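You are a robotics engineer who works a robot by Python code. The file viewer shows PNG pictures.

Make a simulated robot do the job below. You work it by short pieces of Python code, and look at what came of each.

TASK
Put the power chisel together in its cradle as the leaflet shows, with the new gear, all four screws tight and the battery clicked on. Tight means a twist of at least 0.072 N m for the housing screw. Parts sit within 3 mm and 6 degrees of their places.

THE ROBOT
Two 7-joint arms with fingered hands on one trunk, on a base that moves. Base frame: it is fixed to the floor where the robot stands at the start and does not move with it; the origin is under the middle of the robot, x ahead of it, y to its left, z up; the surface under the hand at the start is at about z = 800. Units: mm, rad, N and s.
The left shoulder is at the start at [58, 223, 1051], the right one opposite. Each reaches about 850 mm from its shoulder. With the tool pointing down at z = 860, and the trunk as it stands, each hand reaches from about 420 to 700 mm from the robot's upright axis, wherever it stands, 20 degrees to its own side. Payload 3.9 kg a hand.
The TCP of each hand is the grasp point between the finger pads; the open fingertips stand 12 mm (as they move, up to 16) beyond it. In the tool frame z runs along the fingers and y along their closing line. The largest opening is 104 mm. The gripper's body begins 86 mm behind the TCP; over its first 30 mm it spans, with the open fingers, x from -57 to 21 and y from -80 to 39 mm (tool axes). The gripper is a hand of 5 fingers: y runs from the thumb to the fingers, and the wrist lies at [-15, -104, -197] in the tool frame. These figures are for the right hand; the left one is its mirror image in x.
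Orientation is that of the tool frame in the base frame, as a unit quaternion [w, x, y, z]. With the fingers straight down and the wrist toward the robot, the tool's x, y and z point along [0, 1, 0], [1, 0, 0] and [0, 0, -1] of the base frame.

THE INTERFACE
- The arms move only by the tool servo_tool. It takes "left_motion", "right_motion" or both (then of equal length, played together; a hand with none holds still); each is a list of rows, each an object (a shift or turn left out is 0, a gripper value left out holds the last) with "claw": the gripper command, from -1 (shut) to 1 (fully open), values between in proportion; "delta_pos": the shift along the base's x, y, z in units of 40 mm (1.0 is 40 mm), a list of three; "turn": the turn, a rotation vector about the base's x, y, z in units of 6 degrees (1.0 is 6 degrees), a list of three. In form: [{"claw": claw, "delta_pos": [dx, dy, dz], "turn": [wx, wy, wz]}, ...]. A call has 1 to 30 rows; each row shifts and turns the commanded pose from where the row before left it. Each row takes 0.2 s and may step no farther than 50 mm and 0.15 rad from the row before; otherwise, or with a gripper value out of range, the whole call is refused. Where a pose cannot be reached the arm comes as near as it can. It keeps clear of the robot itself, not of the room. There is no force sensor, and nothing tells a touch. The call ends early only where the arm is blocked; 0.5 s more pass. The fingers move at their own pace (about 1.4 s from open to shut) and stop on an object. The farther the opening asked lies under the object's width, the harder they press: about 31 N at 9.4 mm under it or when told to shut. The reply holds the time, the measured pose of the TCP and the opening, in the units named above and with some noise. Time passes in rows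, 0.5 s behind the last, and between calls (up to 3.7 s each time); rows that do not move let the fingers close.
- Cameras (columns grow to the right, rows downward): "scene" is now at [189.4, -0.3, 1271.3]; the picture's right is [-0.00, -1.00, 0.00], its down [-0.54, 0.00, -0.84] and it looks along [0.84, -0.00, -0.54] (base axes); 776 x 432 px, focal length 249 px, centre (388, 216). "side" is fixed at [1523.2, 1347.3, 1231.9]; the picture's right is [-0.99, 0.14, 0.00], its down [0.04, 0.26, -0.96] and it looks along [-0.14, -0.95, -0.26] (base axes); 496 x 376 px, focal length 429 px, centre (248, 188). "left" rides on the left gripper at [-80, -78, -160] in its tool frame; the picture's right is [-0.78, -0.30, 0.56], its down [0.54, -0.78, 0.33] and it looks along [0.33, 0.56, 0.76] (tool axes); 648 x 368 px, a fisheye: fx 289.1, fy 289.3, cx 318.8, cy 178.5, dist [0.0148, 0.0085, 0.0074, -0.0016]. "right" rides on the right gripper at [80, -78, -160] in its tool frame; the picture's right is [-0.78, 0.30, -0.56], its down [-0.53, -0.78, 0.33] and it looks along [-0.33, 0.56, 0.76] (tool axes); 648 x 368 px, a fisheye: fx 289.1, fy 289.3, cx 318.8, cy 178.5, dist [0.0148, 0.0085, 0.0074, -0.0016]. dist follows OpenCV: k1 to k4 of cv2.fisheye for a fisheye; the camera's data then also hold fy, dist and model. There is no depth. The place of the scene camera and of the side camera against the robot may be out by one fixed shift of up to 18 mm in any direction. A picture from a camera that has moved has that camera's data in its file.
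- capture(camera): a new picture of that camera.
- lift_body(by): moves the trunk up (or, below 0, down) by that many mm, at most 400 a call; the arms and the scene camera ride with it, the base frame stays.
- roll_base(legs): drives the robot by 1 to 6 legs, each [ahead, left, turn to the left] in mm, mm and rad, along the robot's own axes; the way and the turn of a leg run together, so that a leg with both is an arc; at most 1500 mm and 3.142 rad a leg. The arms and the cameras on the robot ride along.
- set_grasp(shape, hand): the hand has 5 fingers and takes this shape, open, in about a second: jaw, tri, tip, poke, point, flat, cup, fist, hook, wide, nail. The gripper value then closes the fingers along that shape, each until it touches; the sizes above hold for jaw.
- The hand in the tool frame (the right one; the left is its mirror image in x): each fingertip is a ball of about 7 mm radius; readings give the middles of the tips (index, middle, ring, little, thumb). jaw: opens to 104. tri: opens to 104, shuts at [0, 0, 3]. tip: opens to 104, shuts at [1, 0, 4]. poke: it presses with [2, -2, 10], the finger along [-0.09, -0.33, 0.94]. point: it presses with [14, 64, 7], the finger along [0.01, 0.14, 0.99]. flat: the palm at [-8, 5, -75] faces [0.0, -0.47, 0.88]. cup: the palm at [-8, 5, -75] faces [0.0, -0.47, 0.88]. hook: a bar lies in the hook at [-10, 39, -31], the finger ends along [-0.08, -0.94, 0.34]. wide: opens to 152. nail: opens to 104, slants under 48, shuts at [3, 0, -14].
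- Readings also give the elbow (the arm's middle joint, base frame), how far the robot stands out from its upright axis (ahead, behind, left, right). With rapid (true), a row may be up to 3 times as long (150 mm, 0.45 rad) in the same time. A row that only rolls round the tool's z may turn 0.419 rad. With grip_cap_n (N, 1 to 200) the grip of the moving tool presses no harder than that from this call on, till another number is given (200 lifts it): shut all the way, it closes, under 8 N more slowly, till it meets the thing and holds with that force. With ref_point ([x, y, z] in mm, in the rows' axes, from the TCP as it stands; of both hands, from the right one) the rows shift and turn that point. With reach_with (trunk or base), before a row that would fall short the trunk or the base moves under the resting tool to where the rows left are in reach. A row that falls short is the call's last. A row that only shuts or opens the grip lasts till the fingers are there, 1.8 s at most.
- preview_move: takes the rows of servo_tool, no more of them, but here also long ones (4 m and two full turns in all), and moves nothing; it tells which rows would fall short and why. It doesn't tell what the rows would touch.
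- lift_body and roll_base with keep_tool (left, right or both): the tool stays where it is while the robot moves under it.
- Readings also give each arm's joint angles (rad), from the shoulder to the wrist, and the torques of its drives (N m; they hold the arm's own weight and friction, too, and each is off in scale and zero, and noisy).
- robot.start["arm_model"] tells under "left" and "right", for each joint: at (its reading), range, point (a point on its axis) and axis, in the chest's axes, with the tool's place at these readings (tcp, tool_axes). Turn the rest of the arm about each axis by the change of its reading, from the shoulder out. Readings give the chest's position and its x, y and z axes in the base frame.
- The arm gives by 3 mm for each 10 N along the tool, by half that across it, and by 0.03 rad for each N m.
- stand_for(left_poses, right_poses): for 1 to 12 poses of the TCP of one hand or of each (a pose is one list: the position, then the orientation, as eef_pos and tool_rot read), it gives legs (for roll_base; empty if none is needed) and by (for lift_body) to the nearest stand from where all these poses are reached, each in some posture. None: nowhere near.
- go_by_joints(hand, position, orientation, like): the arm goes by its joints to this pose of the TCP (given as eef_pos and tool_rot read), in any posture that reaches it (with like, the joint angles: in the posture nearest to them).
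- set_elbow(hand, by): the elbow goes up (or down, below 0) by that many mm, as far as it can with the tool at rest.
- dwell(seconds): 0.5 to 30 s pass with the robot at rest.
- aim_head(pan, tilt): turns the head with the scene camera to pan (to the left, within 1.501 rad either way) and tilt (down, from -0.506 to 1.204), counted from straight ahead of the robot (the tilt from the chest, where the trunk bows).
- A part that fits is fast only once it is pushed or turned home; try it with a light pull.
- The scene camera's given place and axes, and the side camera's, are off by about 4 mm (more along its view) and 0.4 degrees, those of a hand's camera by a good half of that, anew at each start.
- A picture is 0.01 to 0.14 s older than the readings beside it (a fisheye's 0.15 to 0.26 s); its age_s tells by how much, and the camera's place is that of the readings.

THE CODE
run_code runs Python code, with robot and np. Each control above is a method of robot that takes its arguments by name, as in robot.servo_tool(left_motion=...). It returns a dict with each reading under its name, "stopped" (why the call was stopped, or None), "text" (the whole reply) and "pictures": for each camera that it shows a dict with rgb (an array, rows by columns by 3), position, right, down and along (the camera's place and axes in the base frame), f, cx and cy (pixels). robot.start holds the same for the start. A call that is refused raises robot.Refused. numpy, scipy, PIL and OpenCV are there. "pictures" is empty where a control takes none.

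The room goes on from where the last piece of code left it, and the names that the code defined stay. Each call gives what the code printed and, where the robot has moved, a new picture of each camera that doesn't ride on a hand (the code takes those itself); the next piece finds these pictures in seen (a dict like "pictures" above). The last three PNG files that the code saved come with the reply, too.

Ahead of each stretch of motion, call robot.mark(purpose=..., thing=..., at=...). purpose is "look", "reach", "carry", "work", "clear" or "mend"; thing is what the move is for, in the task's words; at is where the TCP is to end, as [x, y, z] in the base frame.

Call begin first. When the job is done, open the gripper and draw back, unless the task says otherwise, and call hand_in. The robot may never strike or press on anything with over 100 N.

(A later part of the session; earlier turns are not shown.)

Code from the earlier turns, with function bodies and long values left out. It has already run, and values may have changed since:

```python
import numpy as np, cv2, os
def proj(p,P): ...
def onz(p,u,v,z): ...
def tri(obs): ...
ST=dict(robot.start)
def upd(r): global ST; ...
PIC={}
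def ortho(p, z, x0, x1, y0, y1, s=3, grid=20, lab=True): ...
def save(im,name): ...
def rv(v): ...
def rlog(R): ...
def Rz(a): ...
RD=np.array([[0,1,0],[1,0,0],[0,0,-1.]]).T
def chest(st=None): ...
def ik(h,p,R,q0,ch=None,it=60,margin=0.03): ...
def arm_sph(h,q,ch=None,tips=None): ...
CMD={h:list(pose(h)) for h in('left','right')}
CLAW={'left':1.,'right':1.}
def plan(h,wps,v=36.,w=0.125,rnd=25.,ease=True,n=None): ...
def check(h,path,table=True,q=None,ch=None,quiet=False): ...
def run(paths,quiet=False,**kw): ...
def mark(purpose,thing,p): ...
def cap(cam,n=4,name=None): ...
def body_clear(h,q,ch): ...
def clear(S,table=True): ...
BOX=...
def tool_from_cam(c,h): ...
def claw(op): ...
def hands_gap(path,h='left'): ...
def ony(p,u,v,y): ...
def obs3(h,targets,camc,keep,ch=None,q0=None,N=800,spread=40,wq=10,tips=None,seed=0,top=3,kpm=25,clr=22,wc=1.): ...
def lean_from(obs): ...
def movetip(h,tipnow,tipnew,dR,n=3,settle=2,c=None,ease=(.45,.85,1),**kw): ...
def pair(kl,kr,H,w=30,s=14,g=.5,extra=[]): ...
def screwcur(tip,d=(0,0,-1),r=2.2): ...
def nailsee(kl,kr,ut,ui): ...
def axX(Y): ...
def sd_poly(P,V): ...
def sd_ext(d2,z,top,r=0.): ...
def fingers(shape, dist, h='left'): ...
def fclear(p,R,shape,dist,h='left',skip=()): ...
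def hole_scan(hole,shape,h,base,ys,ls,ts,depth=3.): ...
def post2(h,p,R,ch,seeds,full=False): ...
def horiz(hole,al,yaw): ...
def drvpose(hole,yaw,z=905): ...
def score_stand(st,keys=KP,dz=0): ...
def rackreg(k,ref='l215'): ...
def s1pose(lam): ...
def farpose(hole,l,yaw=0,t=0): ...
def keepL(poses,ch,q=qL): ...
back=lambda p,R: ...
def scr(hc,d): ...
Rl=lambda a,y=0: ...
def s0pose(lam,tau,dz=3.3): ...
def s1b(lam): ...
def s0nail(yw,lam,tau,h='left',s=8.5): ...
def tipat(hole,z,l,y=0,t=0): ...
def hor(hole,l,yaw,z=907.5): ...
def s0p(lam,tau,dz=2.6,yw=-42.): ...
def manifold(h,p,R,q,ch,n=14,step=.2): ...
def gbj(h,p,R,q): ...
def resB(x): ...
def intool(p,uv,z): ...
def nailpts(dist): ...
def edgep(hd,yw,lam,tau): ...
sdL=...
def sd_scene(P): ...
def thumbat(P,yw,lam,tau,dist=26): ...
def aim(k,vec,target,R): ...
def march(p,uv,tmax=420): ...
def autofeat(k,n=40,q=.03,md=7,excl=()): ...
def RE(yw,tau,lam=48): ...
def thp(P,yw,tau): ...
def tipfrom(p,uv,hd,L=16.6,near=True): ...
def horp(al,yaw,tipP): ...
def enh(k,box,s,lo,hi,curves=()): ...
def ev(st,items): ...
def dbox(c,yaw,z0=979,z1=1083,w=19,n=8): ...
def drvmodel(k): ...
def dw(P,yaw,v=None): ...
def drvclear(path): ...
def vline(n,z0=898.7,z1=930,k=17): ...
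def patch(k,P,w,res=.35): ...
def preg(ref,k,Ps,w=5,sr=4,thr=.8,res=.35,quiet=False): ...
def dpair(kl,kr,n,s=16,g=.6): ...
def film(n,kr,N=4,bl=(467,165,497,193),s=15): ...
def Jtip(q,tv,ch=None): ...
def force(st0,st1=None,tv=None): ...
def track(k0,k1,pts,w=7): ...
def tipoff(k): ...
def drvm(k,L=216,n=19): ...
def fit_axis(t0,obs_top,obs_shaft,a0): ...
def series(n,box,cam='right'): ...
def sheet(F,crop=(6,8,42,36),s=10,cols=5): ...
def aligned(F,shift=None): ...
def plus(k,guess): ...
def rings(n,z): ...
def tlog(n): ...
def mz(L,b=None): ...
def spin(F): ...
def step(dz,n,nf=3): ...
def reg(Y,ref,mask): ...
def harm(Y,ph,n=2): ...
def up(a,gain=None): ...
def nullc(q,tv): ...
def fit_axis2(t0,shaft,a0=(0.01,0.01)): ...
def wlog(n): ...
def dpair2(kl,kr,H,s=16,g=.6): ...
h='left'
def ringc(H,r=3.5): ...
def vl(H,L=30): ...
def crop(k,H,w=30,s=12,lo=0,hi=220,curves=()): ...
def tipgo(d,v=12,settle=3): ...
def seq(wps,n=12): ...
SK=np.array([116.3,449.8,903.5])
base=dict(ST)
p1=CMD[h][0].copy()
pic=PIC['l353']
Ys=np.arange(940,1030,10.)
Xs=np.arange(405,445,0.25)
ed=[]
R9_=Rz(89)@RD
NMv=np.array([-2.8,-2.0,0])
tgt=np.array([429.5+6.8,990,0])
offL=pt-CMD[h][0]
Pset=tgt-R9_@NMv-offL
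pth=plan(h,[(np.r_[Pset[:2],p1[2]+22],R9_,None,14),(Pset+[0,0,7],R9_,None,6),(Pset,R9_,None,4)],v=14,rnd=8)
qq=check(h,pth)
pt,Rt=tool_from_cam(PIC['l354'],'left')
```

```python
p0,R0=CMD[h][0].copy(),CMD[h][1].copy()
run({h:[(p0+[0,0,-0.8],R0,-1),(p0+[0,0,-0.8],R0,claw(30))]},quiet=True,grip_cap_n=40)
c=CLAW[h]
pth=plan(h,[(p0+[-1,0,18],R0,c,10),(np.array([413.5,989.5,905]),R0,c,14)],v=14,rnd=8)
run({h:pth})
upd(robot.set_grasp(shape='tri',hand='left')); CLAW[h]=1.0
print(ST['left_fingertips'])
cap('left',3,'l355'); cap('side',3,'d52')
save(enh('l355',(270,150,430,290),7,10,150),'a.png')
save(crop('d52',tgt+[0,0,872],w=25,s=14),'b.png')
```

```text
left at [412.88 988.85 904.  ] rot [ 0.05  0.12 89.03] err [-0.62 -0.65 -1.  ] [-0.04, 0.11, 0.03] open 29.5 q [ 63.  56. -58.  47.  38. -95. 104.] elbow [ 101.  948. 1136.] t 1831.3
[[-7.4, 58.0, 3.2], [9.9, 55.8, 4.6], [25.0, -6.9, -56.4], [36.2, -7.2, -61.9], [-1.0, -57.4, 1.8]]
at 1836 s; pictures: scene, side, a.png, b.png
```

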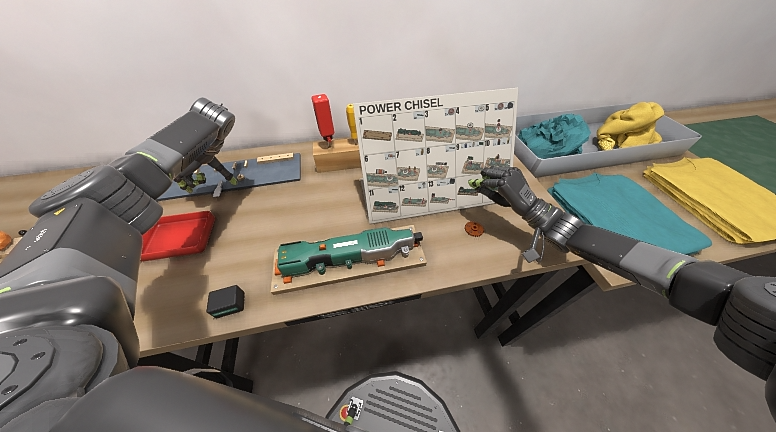

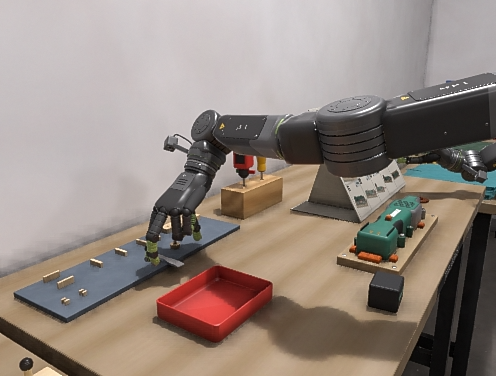

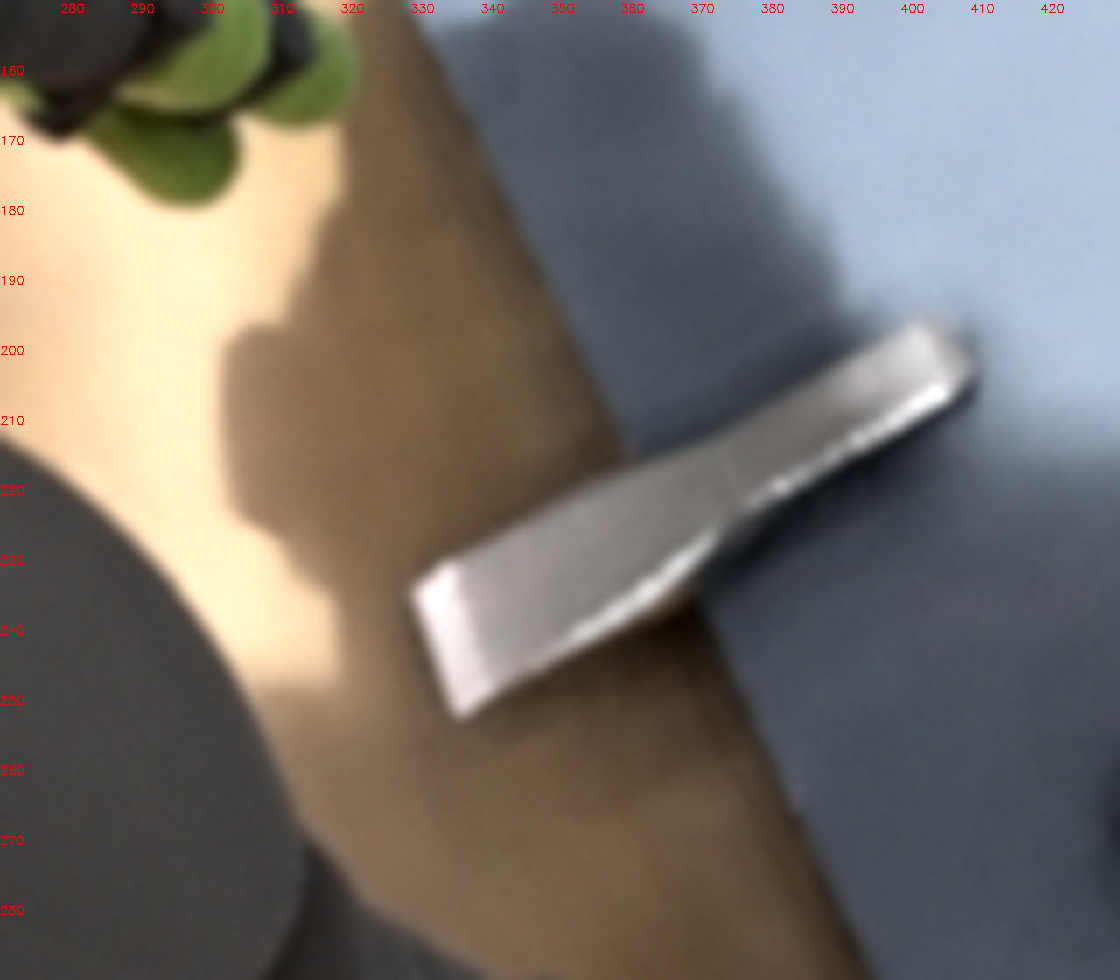

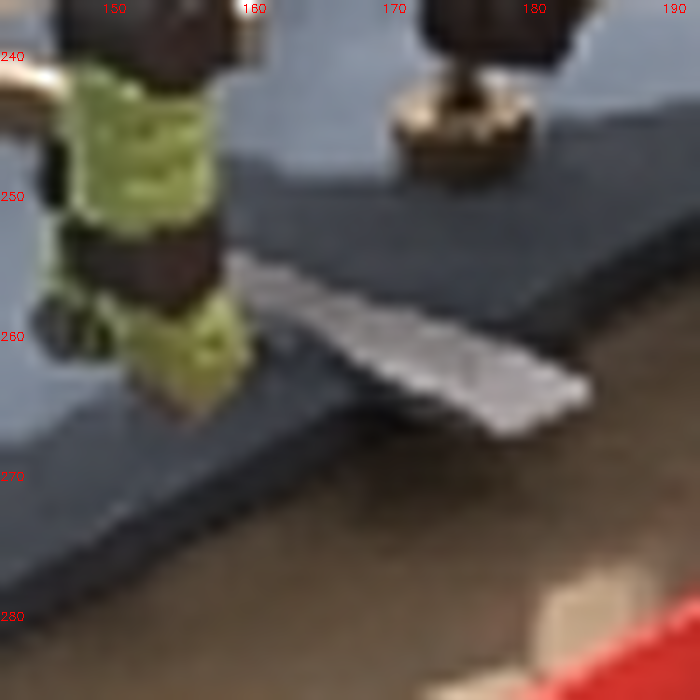

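```python
pic=PIC['l355']; pt,Rt=tool_from_cam(pic,'left'); print(pt, pt-CMD[h][0])
Pb={}
for nm,uv,z in [('tipfar',(328.3,234.7),871),('tipnear',(335.5,252.7),871),('end_far',(404,195),872.7),('end_near',(409,203),872.7),('sh_far',(354,219.3),872),('sh_near',(361.5,236),872),('root_far',(371,212.5),872.7),('root_near',(375,222.5),872.7),('e1',(360,215),868),('e2',(372,240),868),('e3',(330,155),868),('e4',(393,287),868)]:
    Pb[nm]=onz(pic,*uv,z); print(nm,np.round(Pb[nm],1))
print(tri([(pic,328.3,234.7),(PIC['d52'],178.3,267.3)]),tri([(pic,335.5,252.7),(PIC['d52'],184.3,263.7)]), tri([(pic,404,195),(PIC['d52'],156,256.5)]))
```

```text
[413.96 989.45 905.1 ] [ 0.46 -0.05  0.1 ]
tipfar [ 400.2 1000.9  871. ]
tipnear [400.5 984.5 871. ]
end_far [468.1 994.9 872.7]
end_near [468.4 987.6 872.7]
sh_far [ 425.6 1000.2  872. ]
sh_near [425.8 985.3 872. ]
root_far [440.3 997.2 872.7]
root_near [439.8 988.7 872.7]
e1 [ 430.1 1002.5  868. ]
e2 [430.7 979.8 868. ]
e3 [ 428.  1067.9  868. ]
e4 [430.9 941.4 868. ]
(array([400.82, 999.62, 873.01]), [array([-0.2,  0.6]), array([-0.3,  0. ])]) (array([401.23, 983.22, 873.3 ]), [array([-0.3,  0.7]), array([-0.3,  0. ])]) (array([466.78, 992.29, 874.78]), [array([-0.8,  3.1]), array([-1.2, -0.1])])
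at 1836 s; pictures: none, as the robot has not moved
```

```python
offL=pt-CMD[h][0]
Rg_=Rz(89.3)@RD
Pg_=np.array([415.0,992.9,874.0])-offL
mark('reach','chisel blade, by its wide part',Pg_)
c=claw(28)
p0=CMD[h][0].copy()
pth=[(p0+(Pg_-p0)*np.array([t,t,s]),Rg_,c) for t,s in [(0.2,0.02),(0.5,0.08),(0.8,0.2),(1,0.36),(1,0.54),(1,0.72),(1,0.88),(1,1),(1,1)]]
run({h:pth})
base=dict(ST)
print(ST['left_fingertips'])
cap('left',3,'l356'); cap('side',3,'d53')
save(enh('l356',(270,150,430,290),7,10,150),'a.png')
save(crop('d53',tgt+[0,0,872],w=25,s=14),'b.png')
```

```text
left at [413.13 993.8  872.8 ] rot [ 0.05  0.12 89.65] err [-1.41  0.85 -1.1 ] [-0.04, 0.11, 0.35] open 27.8 q [ 61.  54. -58.  42.  37. -91. 105.] elbow [ 101.  936. 1123.] t 1839.1
[[-8.8, 20.6, 3.9], [9.3, 21.6, 3.1], [25.0, -6.9, -56.4], [37.6, -8.7, -62.1], [0.5, -22.1, 2.9]]
at 1843 s; pictures: scene, side, a.png, b.png
```

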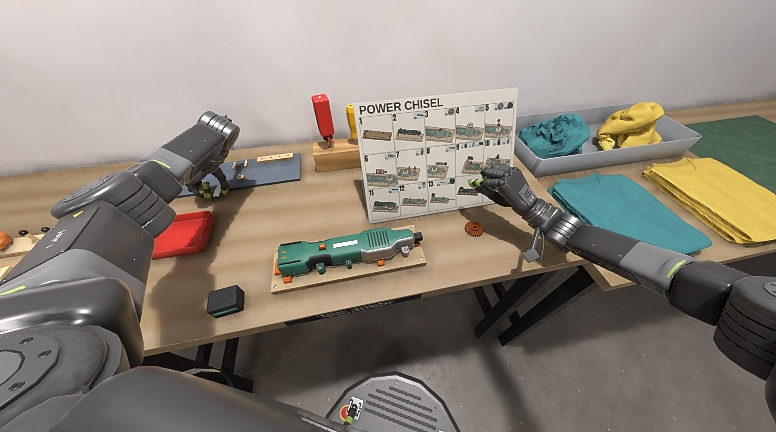

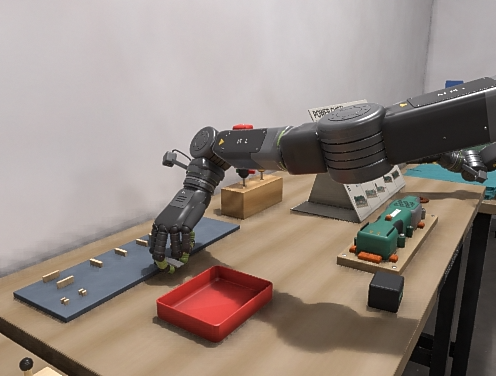

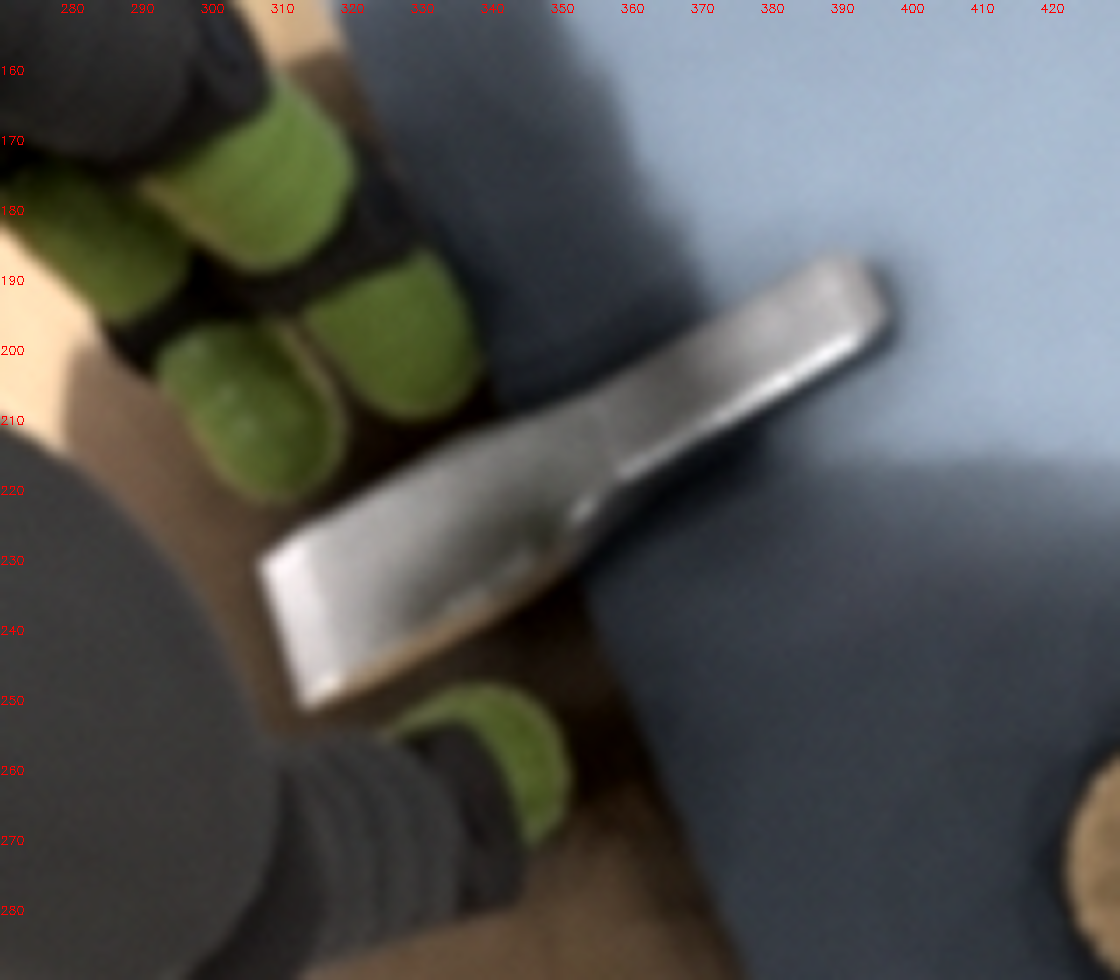

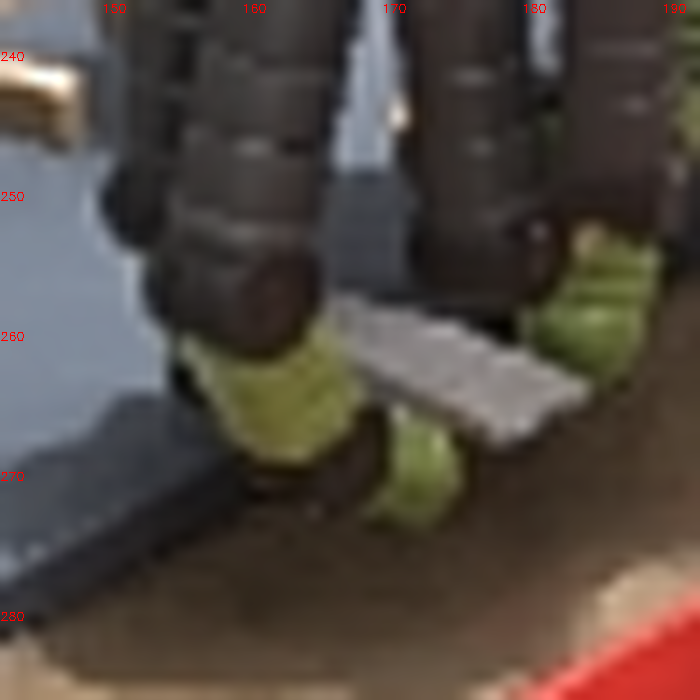

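```python
pic=PIC['l356']; pt,Rt=tool_from_cam(pic,'left'); print(pt)
ft=np.array(ST['left_fingertips'])
for i in (0,1,4): print(np.round(pt+Rt@ft[i],1), np.round(proj(PIC['d53'],(pt+Rt@ft[i])[None])[0],1), np.round(proj(pic,(pt+Rt@ft[i])[None])[0],1))
for P_ in ([400.2,1000.9,870.3],[400.5,984.5,870.3]): print(np.round(proj(PIC['d53'],np.array([P_]))[0],1), np.round(proj(pic,np.array([P_]))[0],1))
for nm,uv,z in [('tipfar',(306.3,230.7),-3.5),('tipnear',(313.3,251.3),-3.5),('end_far',(391.5,185.5),-1.5),('end_near',(397,195),-1.5)]:
    print(nm,np.round(intool(pic,uv,-z),1))
def ball(k,P_,r=7):
    d=P_-PIC[k]['position']; d=d/np.linalg.norm(d); a=np.cross(d,[0,0,1]); a/=np.linalg.norm(a); b=np.cross(d,a)
    return np.array([P_+r*(a*np.cos(t)+b*np.sin(t)) for t in np.linspace(0,6.28,20)])
cv=[ball('d53',pt+Rt@ft[i]) for i in (1,4)]+[np.array([[400.2,1000.9,870.3],[400.5,984.5,870.3]])]
save(enh('d53',(158,248,194,280),26,10,170,cv),'b.png')
```

```text
[412.96 993.68 874.56]
[ 421.9 1014.2  870.6] [163.9 268.7] [326.9 200.5]
[ 403.8 1015.3  871.5] [170.8 271. ] [306.1 211.7]
[412.3 971.6 871.7] [183.8 260.8] [335.  261.4]
[177.9 269.1] [309.  231.6]
[183.9 265.6] [316.2 252. ]
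tipfar [14.2  8.4  3.5]
tipnear [13.9 -8.1  3.5]
end_far [-54.2   2.7   1.5]
end_near [-54.5  -4.8   1.5]
at 1843 s; pictures: b.png
```

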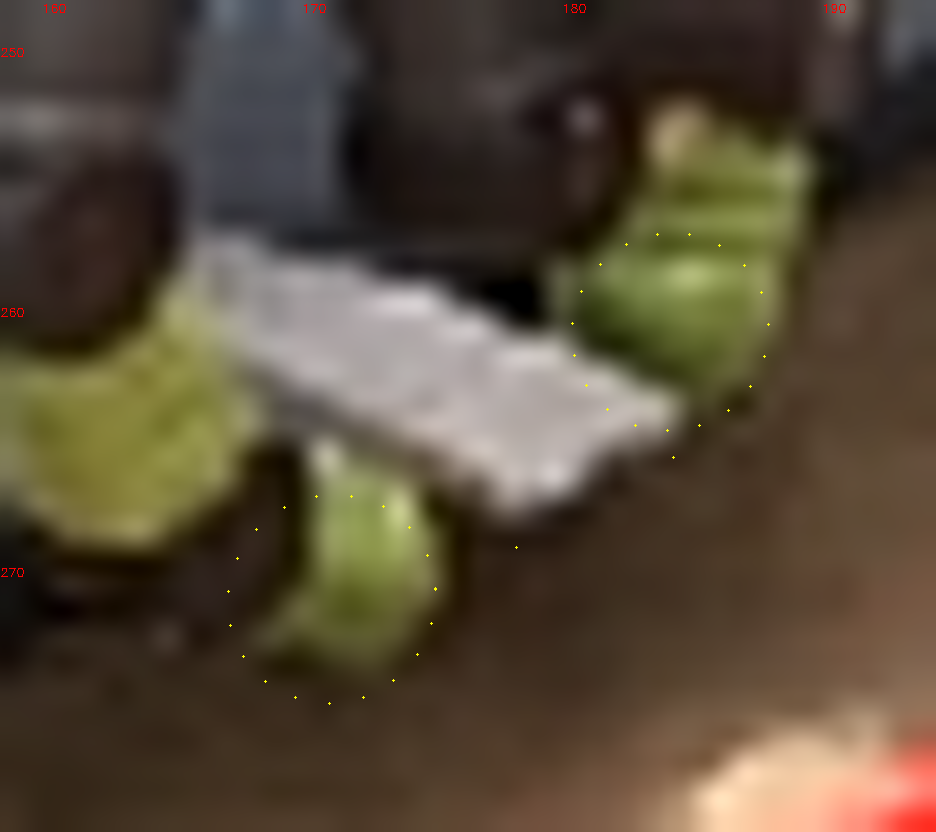

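```python
p0,R0=CMD[h][0].copy(),CMD[h][1].copy()
run({h:[(p0,R0,-1)]},grip_cap_n=7.5)
print(ST['left_fingertips'])
cap('left',1,'l357')
mark('carry','chisel blade to the socket in the ram',[116,410,907])
run({h:[(p0+[0,0,z],R0,-1) for z in (4,10,17)]},grip_cap_n=12)
print(ST['left_fingertips'])
cap('left',1,'l358'); cap('side',2,'d54')
save(np.hstack([enh('l357',(280,165,410,280),6,10,170),enh('l358',(280,165,410,280),6,10,170)]),'a.png')
save(enh('d54',(148,238,194,280),18,10,170),'b.png')
```

```text
left at [413.49 993.99 872.7 ] rot [ 0.05  0.12 89.65] err [-1.05  1.04 -1.2 ] [-0.04, 0.11, 0.35] open 10.3 q [ 61.  54. -58.  42.  37. -91. 105.] elbow [  98.  939. 1117.] t 1845.7
[[-9.8, 11.3, 3.6], [7.0, 13.0, 4.3], [25.3, -6.9, -56.4], [36.0, -7.8, -63.3], [0.4, -14.8, 2.9]]
left at [414.36 994.23 891.3 ] rot [ 0.1   0.23 89.65] err [-0.18  1.28  0.4 ] [-0.08, 0.21, 0.35] open 8.2 q [ 62.  55. -57.  44.  37. -94. 104.] elbow [ 102.  942. 1128.] t 1847.7
[[-9.8, 11.3, 3.6], [8.6, 12.8, 3.6], [24.2, -3.9, -66.4], [36.6, -5.2, -69.8], [0.5, -14.4, 2.9]]
at 1850 s; pictures: scene, side, a.png, b.png
```

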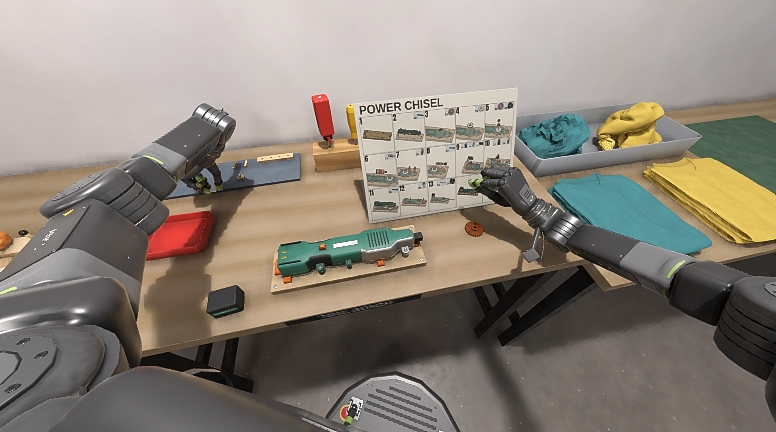

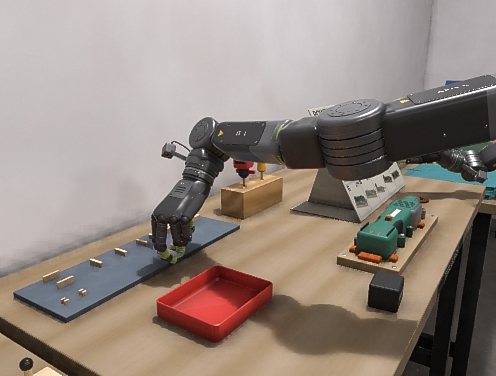

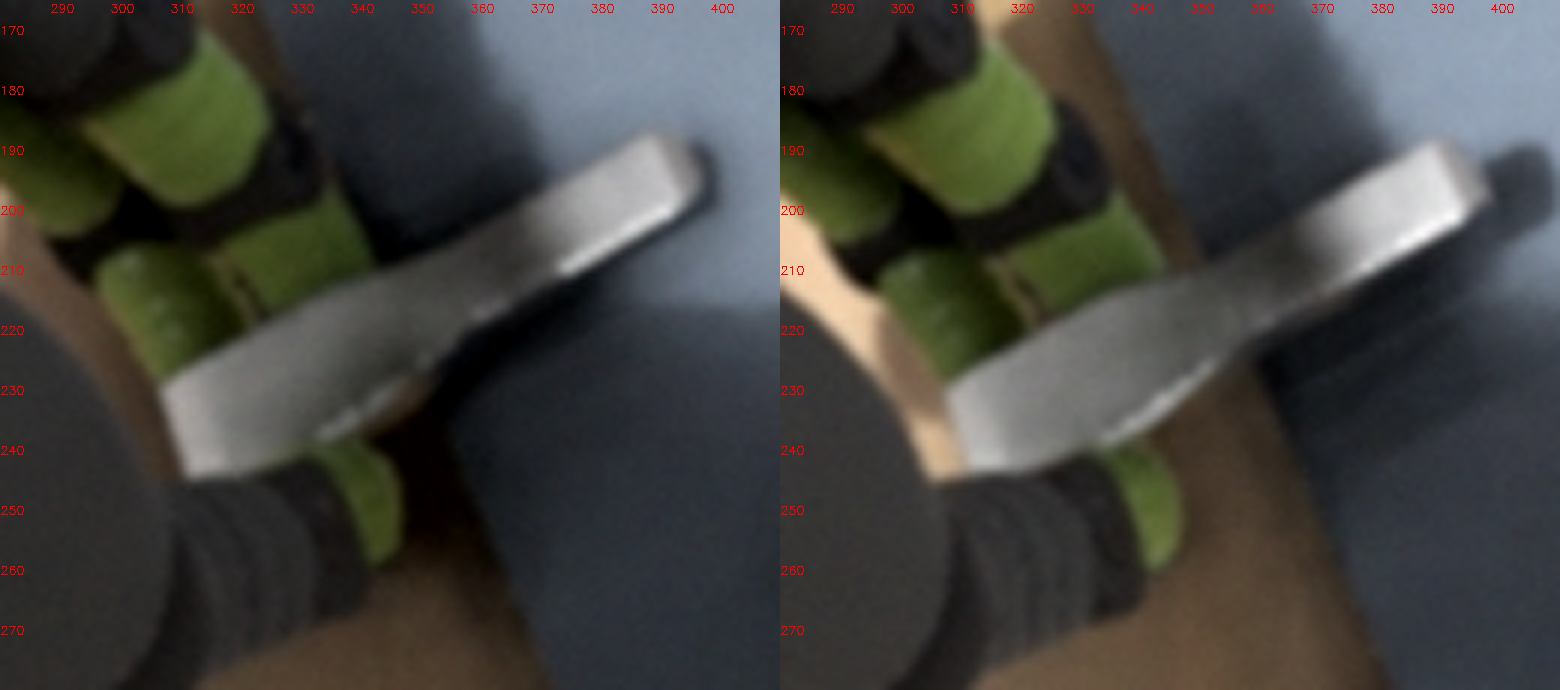

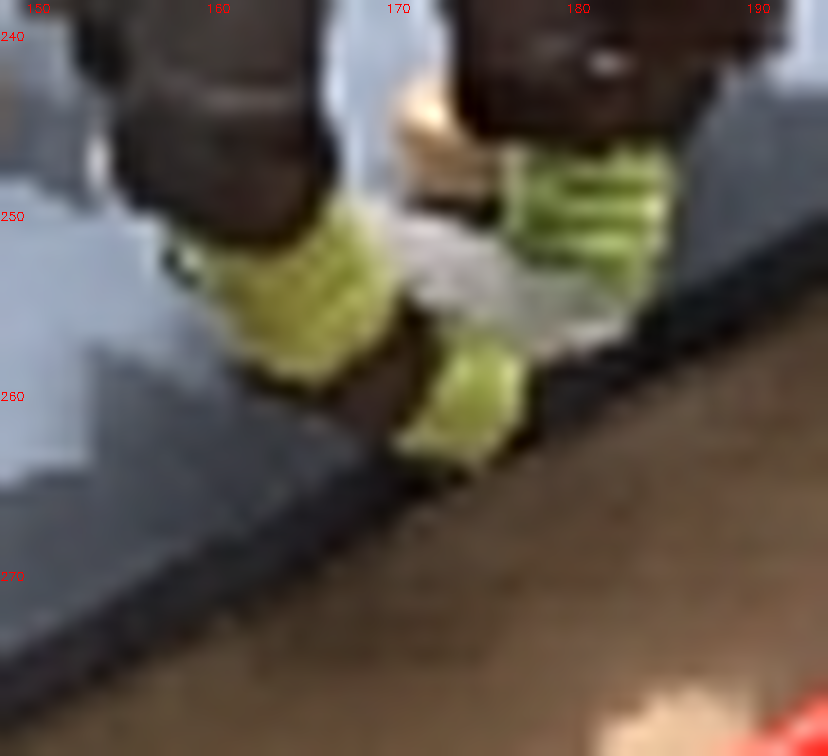

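```python
cap('left',1,'l359')
save(np.hstack([enh('l358',(295,175,405,265),7,10,190),enh('l359',(295,175,405,265),7,10,190)]),'a.png')
p0,R0=CMD[h][0].copy(),CMD[h][1].copy()
R180=Rz(-180)@RD
Ppre=np.array([116.3,449.8-54.5-14,907.2])
def yawpath(pts,yaws,n):
    from scipy.interpolate import CubicSpline
    pts=np.array(pts,float); s=np.r_[0,np.cumsum(np.linalg.norm(np.diff(pts,axis=0),axis=1)+4.5*np.abs(np.diff(yaws))*0.6)]
    from scipy.interpolate import PchipInterpolator as PC
    f=PC(s,pts); g=PC(s,yaws)
    t=np.linspace(0,1,n+1)[1:]; 
    vel=np.minimum(1,np.minimum(np.arange(1,n+1),np.arange(n,0,-1))/4.); t=np.cumsum(vel)/vel.sum()
    return [(f(x*s[-1]),Rz(float(g(x*s[-1])))@RD,-1) for x in t]
pts=[p0,[400,975,935],[330,850,985],[190,620,1000],[122,420,965],[116.3,383,925],Ppre]
yaws=[89.3,75,-10,-100,-168,-180,-180]
pth=yawpath(pts,yaws,46)
st=[np.linalg.norm(b[0]-a[0]) for a,b in zip(pth,pth[1:])]; ang=[np.linalg.norm(rlog(b[1]@a[1].T)) for a,b in zip(pth,pth[1:])]
print(max(st),max(ang)); check(h,pth); print(hands_gap(pth,h))
print([np.round(p_+R_@np.array([-54,0,3])).tolist() for p_,R_,c_ in pth[-16:]])
```

```text
22.87628695980139 0.1443497638696004
left 46 rows; ik err 0.0 q [  74.    0.  -72.   41.  100. -102. -110.] {'leaf': (37.0, 24, 45), 'cradle': (52.0, 0, 45), 'red': (55.0, 4, 1), 'works': (37.0, 0, 39), 'table': (24.0, 4, 0)}
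27
[[131.0, 618.0, 997.0], [125.0, 606.0, 996.0], [121.0, 593.0, 994.0], [117.0, 580.0, 993.0], [114.0, 567.0, 990.0], [111.0, 553.0, 987.0], [110.0, 539.0, 984.0], [109.0, 524.0, 980.0], [108.0, 509.0, 975.0], [109.0, 494.0, 970.0], [110.0, 480.0, 965.0], [112.0, 464.0, 957.0], [115.0, 447.0, 943.0], [116.0, 438.0, 927.0], [116.0, 436.0, 914.0], [116.0, 435.0, 904.0]]
at 1852 s; pictures: a.png
```

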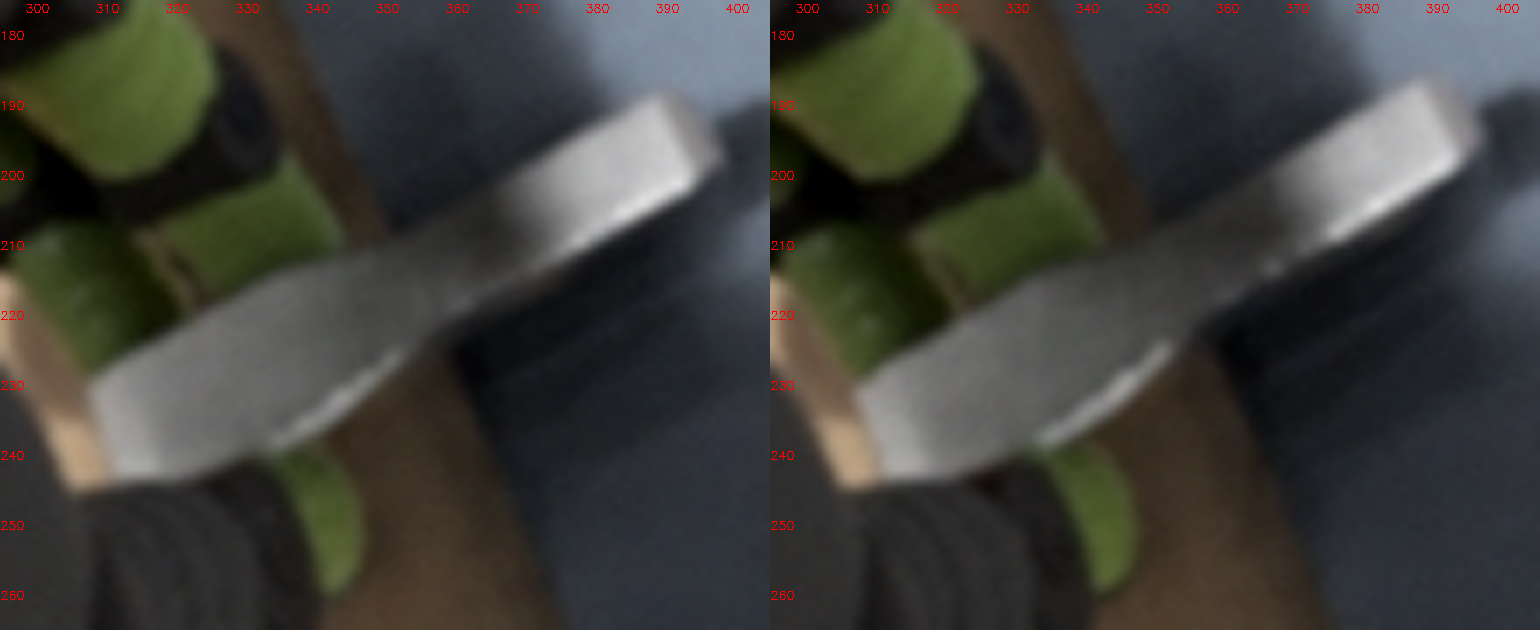

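```python
run({h:pth+[pth[-1]]*2})
cap('left',2,'l360'); cap('right',2,'r339')
save(enh('l360',(290,130,450,270),7,0,170,[np.array([SK])]),'a.png')
save(enh('r339',(30,110,170,250),7,0,170,[np.array([SK])]),'b.png')
```

```text
left at [116.05 380.34 907.8 ] rot [   0.33   -0.15 -180.  ] err [-0.25 -0.96  0.6 ] [-0.09, -0.21, 0.0] open 0.0 q [  73.    1.  -70.   43.   98. -103. -109.] elbow [  86.  641. 1119.] t 1865.2
at 1868 s; pictures: scene, side, a.png, b.png
```

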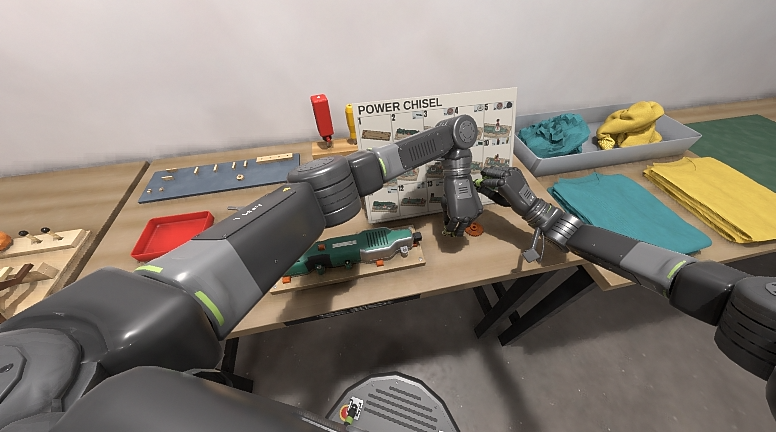

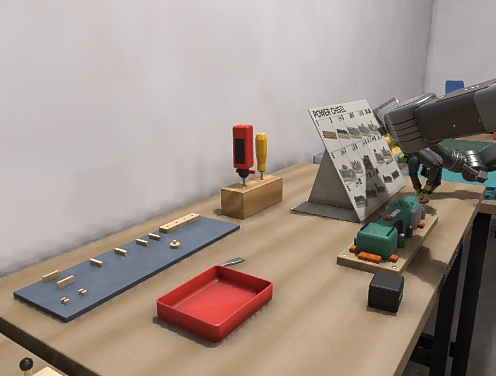

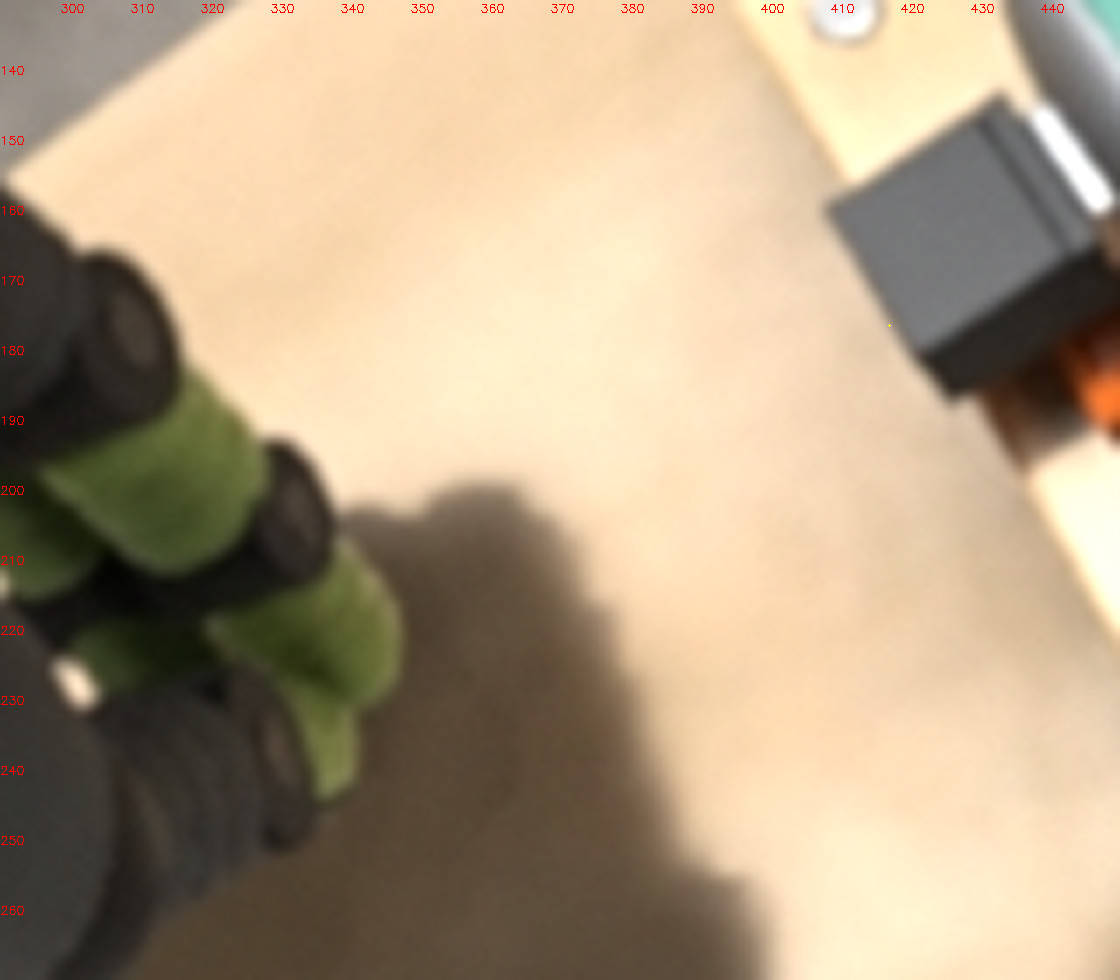

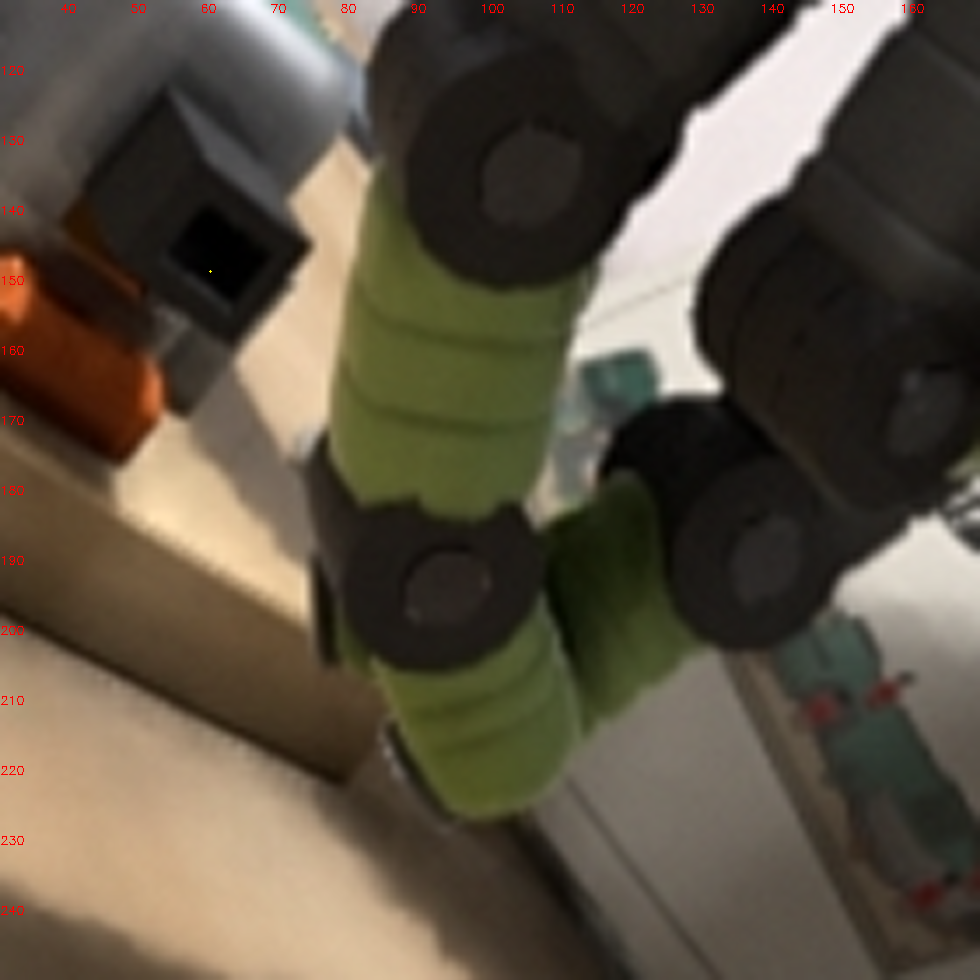

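```python
cap('scene',6,'s46'); cap('side',6,'d55'); cap('left',4,'l361'); cap('right',4,'r340')
save(np.hstack([enh('s46',(210,190,260,230),14,0,255),enh('d55',(207,243,257,283),14,0,255)]),'a.png')
save(np.hstack([enh('l361',(395,130,465,200),11,0,170),enh('r338',(30,115,85,170),14,0,90)]),'b.png')
```

```text
at 1880 s; pictures: a.png, b.png
```

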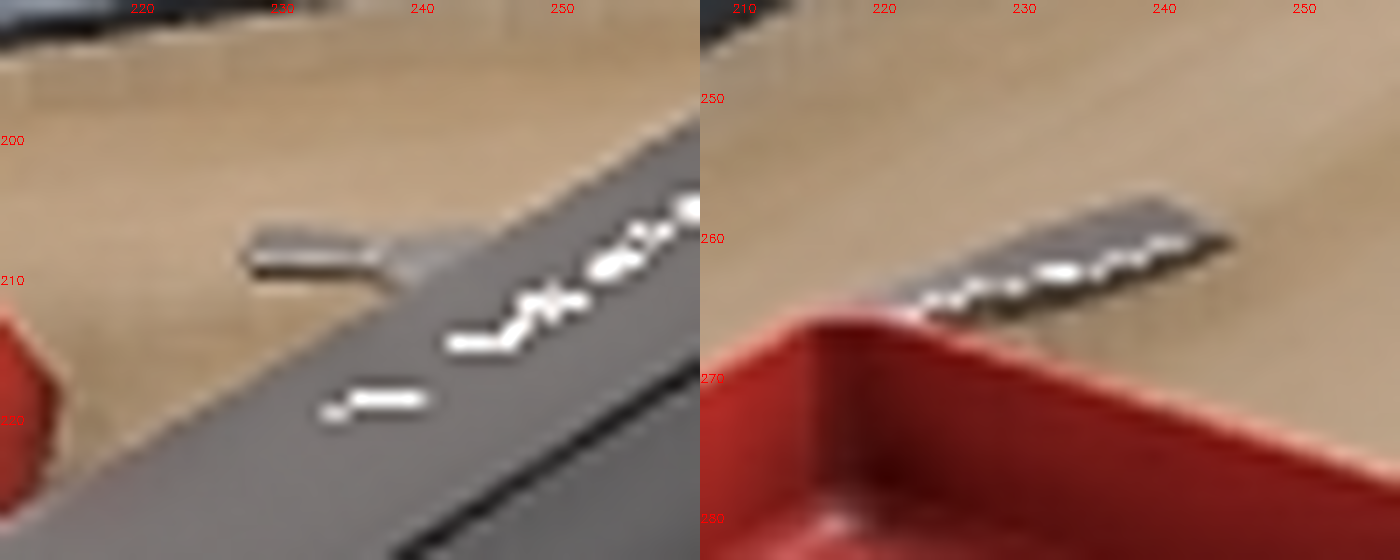

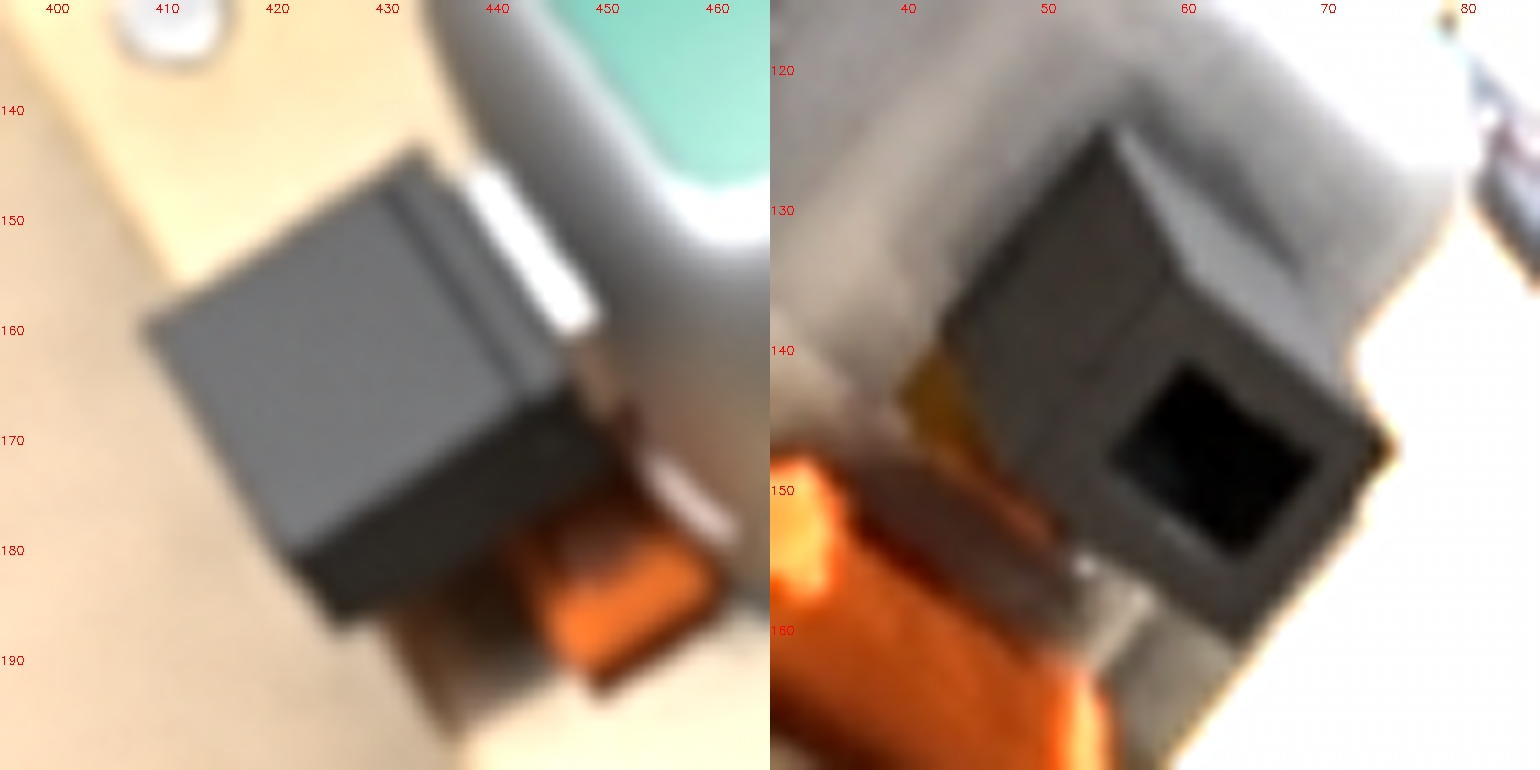

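```python
for a_,b_ in [((407.5,159.5),(59.7,135)),((420.7,180.7),(75,147)),((425.5,187.5),(63.3,161.5)),((433,143.2),(54.3,123))]:
    print(tri([(PIC['l361'],*a_),(PIC['r338'],*b_)]))
print([np.round(ony(PIC['r338'],u,v,449.8),1).tolist() for u,v in [(59.7,135),(75,147),(63.3,161.5),(48,149.5)]])
print([np.round(ony(PIC['r338'],u,v,449.8),1).tolist() for u,v in [(60.2,140.3),(69.5,148),(63.3,155.3),(54,147.7)]])
print([np.round(onz(PIC['l361'],u,v,910),1).tolist() for u,v in [(407.5,159.5),(420.7,180.7),(433,143.2),(446.5,164.5)]])
print('blade',[np.round(onz(PIC['s46'],u,v,867),1).tolist() for u,v in [(227.5,207.3),(237,207.7),(244,207)]],[np.round(onz(PIC['d55'],u,v,865),1).tolist() for u,v in [(239.5,256.8),(245,260),(220,264.5)]])
for yaw in (-200,-190,-180,-20):
    s=post2(h,np.array([320,890,858.]),Rz(yaw)@RD,chest(),[np.array(ST['left_joint angles']),np.radians([53,65,-55,42,51,-52,0]),np.radians([70,40,-70,30,100,-90,-110])],full=True)
    print(yaw,s)
```

```text
(array([107.97, 450.24, 911.58]), [array([0.1, 1.3]), array([-0.4, -1.1])])
(array([124.11, 450.66, 911.65]), [array([0. , 0.9]), array([-0.3, -0.6])])
(array([123.87, 450.3 , 898.38]), [array([-0.,  1.]), array([-0.4, -0.8])])
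(array([107.96, 468.83, 912.22]), [array([0. , 0.2]), array([-0. , -0.2])])
[[108.5, 449.8, 911.3], [124.2, 449.8, 911.6], [124.3, 449.8, 898.2], [108.7, 449.8, 898.6]]
[[111.5, 449.8, 908.7], [121.2, 449.8, 908.6], [121.1, 449.8, 901.8], [111.4, 449.8, 902.1]]
[[106.3, 450.5, 910.0], [122.9, 450.8, 910.0], [106.6, 469.0, 910.0], [123.1, 468.6, 910.0]]
blade [[352.4, 952.2, 867.0], [345.1, 925.2, 867.0], [343.8, 906.0, 867.0]] [[343.4, 888.4, 865.0], [326.5, 894.3, 865.0], [354.6, 935.9, 865.0]]
-200 (-99, None)
-190 (-99, None)
-180 (-99, None)
-20 (np.float64(50.75147086652605), array([ 0.49,  1.53, -0.95,  1.63,  1.17, -0.49,  0.5 ]))
at 1880 s; pictures: none, as the robot has not moved
```

```python
SK=np.array([116.2,450.2,905.0])
qL=np.radians([28,88,-54,93,67,-28,29])
s=post2(h,np.array([116,415,899.]),RD,chest(),[np.array(ST['left_joint angles']),qL]+list(sdL),full=True); print(s[0],np.degrees(s[1]).round())
qq=qL.copy(); keep=[]
wp=[(np.array([343,922,860.]),Rz(-15)@RD),(np.array([335,900,920.]),Rz(-15)@RD),(np.array([200,640,975.]),Rz(-8)@RD),(np.array([118,420,955.]),RD),(np.array([116,405,899.]),RD),(np.array([116,380,905.]),RD),(np.array([116,430,899.]),RD)]
for i,(p_,R_,c_) in enumerate(seq(wp,4)):
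    qq,e1,e2=ik(h,p_,R_,qq)
    if i%4==3: print(np.round(p_),np.degrees(qq).round(),round(e1,1),round(body_clear(h,qq,chest())))
    if i>=9: keep.append(arm_sph(h,qq))
keep=np.vstack(keep)
pr0,Rr0=tool_from_cam(PIC['r337'],'right')
qr0=np.radians([78,4,-113,32,-149,-81,-149])
A_=arm_sph('right',qr0); print('gap old pose',(np.linalg.norm(A_[:,None,:3]-keep[None,:,:3],axis=2)-A_[:,None,3]-keep[None,:,3]).min())
tg=np.array([SK,SK+[0,-75,0]])
r_=obs3('right',tg,np.array([116,295,990.]),keep,q0=qr0,N=600,spread=25,wq=8,kpm=25,clr=25,seed=1,top=3,wc=3)
```

```text
30.378345444223378 [  95.   10. -117.  100.   57.  -84.  127.]
[335. 900. 920.] [ 32.  91. -50.  95.  71. -37.  29.] 0.0 333
[200. 640. 975.] [ 48.  56. -48. 128.  37. -98.  73.] 0.0 203
[118. 420. 955.] [  68.   15.  -76.  104.   33. -113.  101.] 0.0 206
[116. 405. 899.] [  64.   13.  -80.   98.   28. -107.  102.] 0.0 196
[116. 380. 905.] [  65.    9.  -80.   93.   28. -106.  101.] 0.0 192
[116. 430. 899.] [  63.   17.  -80.  103.   28. -108.  103.] 0.0 198
gap old pose -6.982113751363812
132 p [ 240.  398. 1021.] cam [ 94. 275. 983.] rot [  5. -72.  72.] q [  81.    9. -114.   37. -150.  -73. -151.] uv [[59.0, 109.0], [5.0, 173.0]] d [193. 129.] occ [52. 52.] keep 25 clr 25.0 body 213
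132 p [ 243.  396. 1022.] cam [ 92. 279. 984.] rot [  7. -71.  68.] q [  80.   10. -113.   37. -148.  -72. -149.] uv [[41.0, 122.0], [-10.0, 198.0]] d [190. 127.] occ [52. 52.] keep 25 clr 25.0 body 213
133 p [ 227.  402. 1011.] cam [ 80. 280. 977.] rot [ 13. -70.  68.] q [  79.   10. -114.   37. -148.  -75. -146.] uv [[66.0, 158.0], [35.0, 240.0]] d [188. 125.] occ [52. 52.] keep 25 clr 25.0 body 212
at 1880 s; pictures: none, as the robot has not moved
```

```python
tg=np.array([SK,SK+[0,-45,0]])
for cc,sd in (([112,270,1000],1),([116,245,1010],2)):
    r_=obs3('right',tg,np.array(cc,float),keep,q0=qr0,N=600,spread=25,wq=5,kpm=25,clr=25,seed=sd,top=2,wc=4)
print(type(r_), len(r_))
```

```text
45 p [ 242.  410. 1034.] cam [ 112.  270. 1000.] rot [ -7. -72.  84.] q [  85.    8. -117.   38. -155.  -73. -158.] uv [[82.0, 62.0], [42.0, 78.0]] d [204. 165.] occ [52. 52.] keep 25 clr 25.0 body 215
45 p [ 242.  411. 1033.] cam [ 112.  270. 1000.] rot [ -7. -72.  84.] q [  85.    8. -117.   38. -155.  -73. -158.] uv [[83.0, 63.0], [44.0, 78.0]] d [204. 165.] occ [52. 52.] keep 25 clr 25.0 body 215
43 p [ 241.  389. 1048.] cam [ 116.  245. 1010.] rot [ -6. -74.  85.] q [  85.    6. -116.   30. -156.  -81. -157.] uv [[83.0, 61.0], [49.0, 72.0]] d [230. 192.] occ [52. 52.] keep 37 clr 30.0 body 213
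45 p [ 224.  399. 1060.] cam [ 116.  245. 1010.] rot [ -5. -79.  89.] q [  85.    6. -115.   30. -156.  -86. -159.] uv [[77.0, 81.0], [43.0, 88.0]] d [231. 192.] occ [52. 52.] keep 36 clr 50.0 body 213
<class 'list'> 2
at 1880 s; pictures: none, as the robot has not moved
```

```python
save(np.hstack([enh('s45',(180,200,230,240),14,0,255),enh('d45',(200,255,250,295),14,0,255)]),'a.png')
print(BOX['red'])
Ro=rv(np.radians([-7,-72.3,84]))@RD; Po=np.array([242,405,1036.])
p0=CMD[h][0].copy()
Gb=np.array([343.5,921,865.]); 
pthL=yawpath([p0,[116.5,385,935],[130,440,985],[200,640,1005],[310,860,965],[343,920,915]],[-180,-180,-160,-90,-25,-15.3],32)
check(h,pthL); print(max(np.linalg.norm(rlog(b[1]@a[1].T)) for a,b in zip(pthL,pthL[1:])))
pr=plan('right',[(np.array([218,350,1015.]),rv(np.radians([4,-72,61]))@RD,None,None),(Po,Ro,None,None)],v=14); check('right',pr); print(len(pr))
```

```text
([215, 955, 860], [340, 1120, 895])
left 32 rows; ik err 0.0 q [ 42.  91. -60.  91.  77. -35.  23.] {'leaf': (42.0, 24, 0), 'cradle': (54.0, 0, 0), 'red': (25.0, 4, 31), 'works': (47.0, 0, 5), 'table': (43.0, 0, 31)}
0.13350501208049795
right 11 rows; ik err 0.0 q [  85.    8. -115.   37. -157.  -74. -158.] {'leaf': (25.0, 16, 10), 'table': (42.0, 24, 0)}
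11
at 1880 s; pictures: a.png
```

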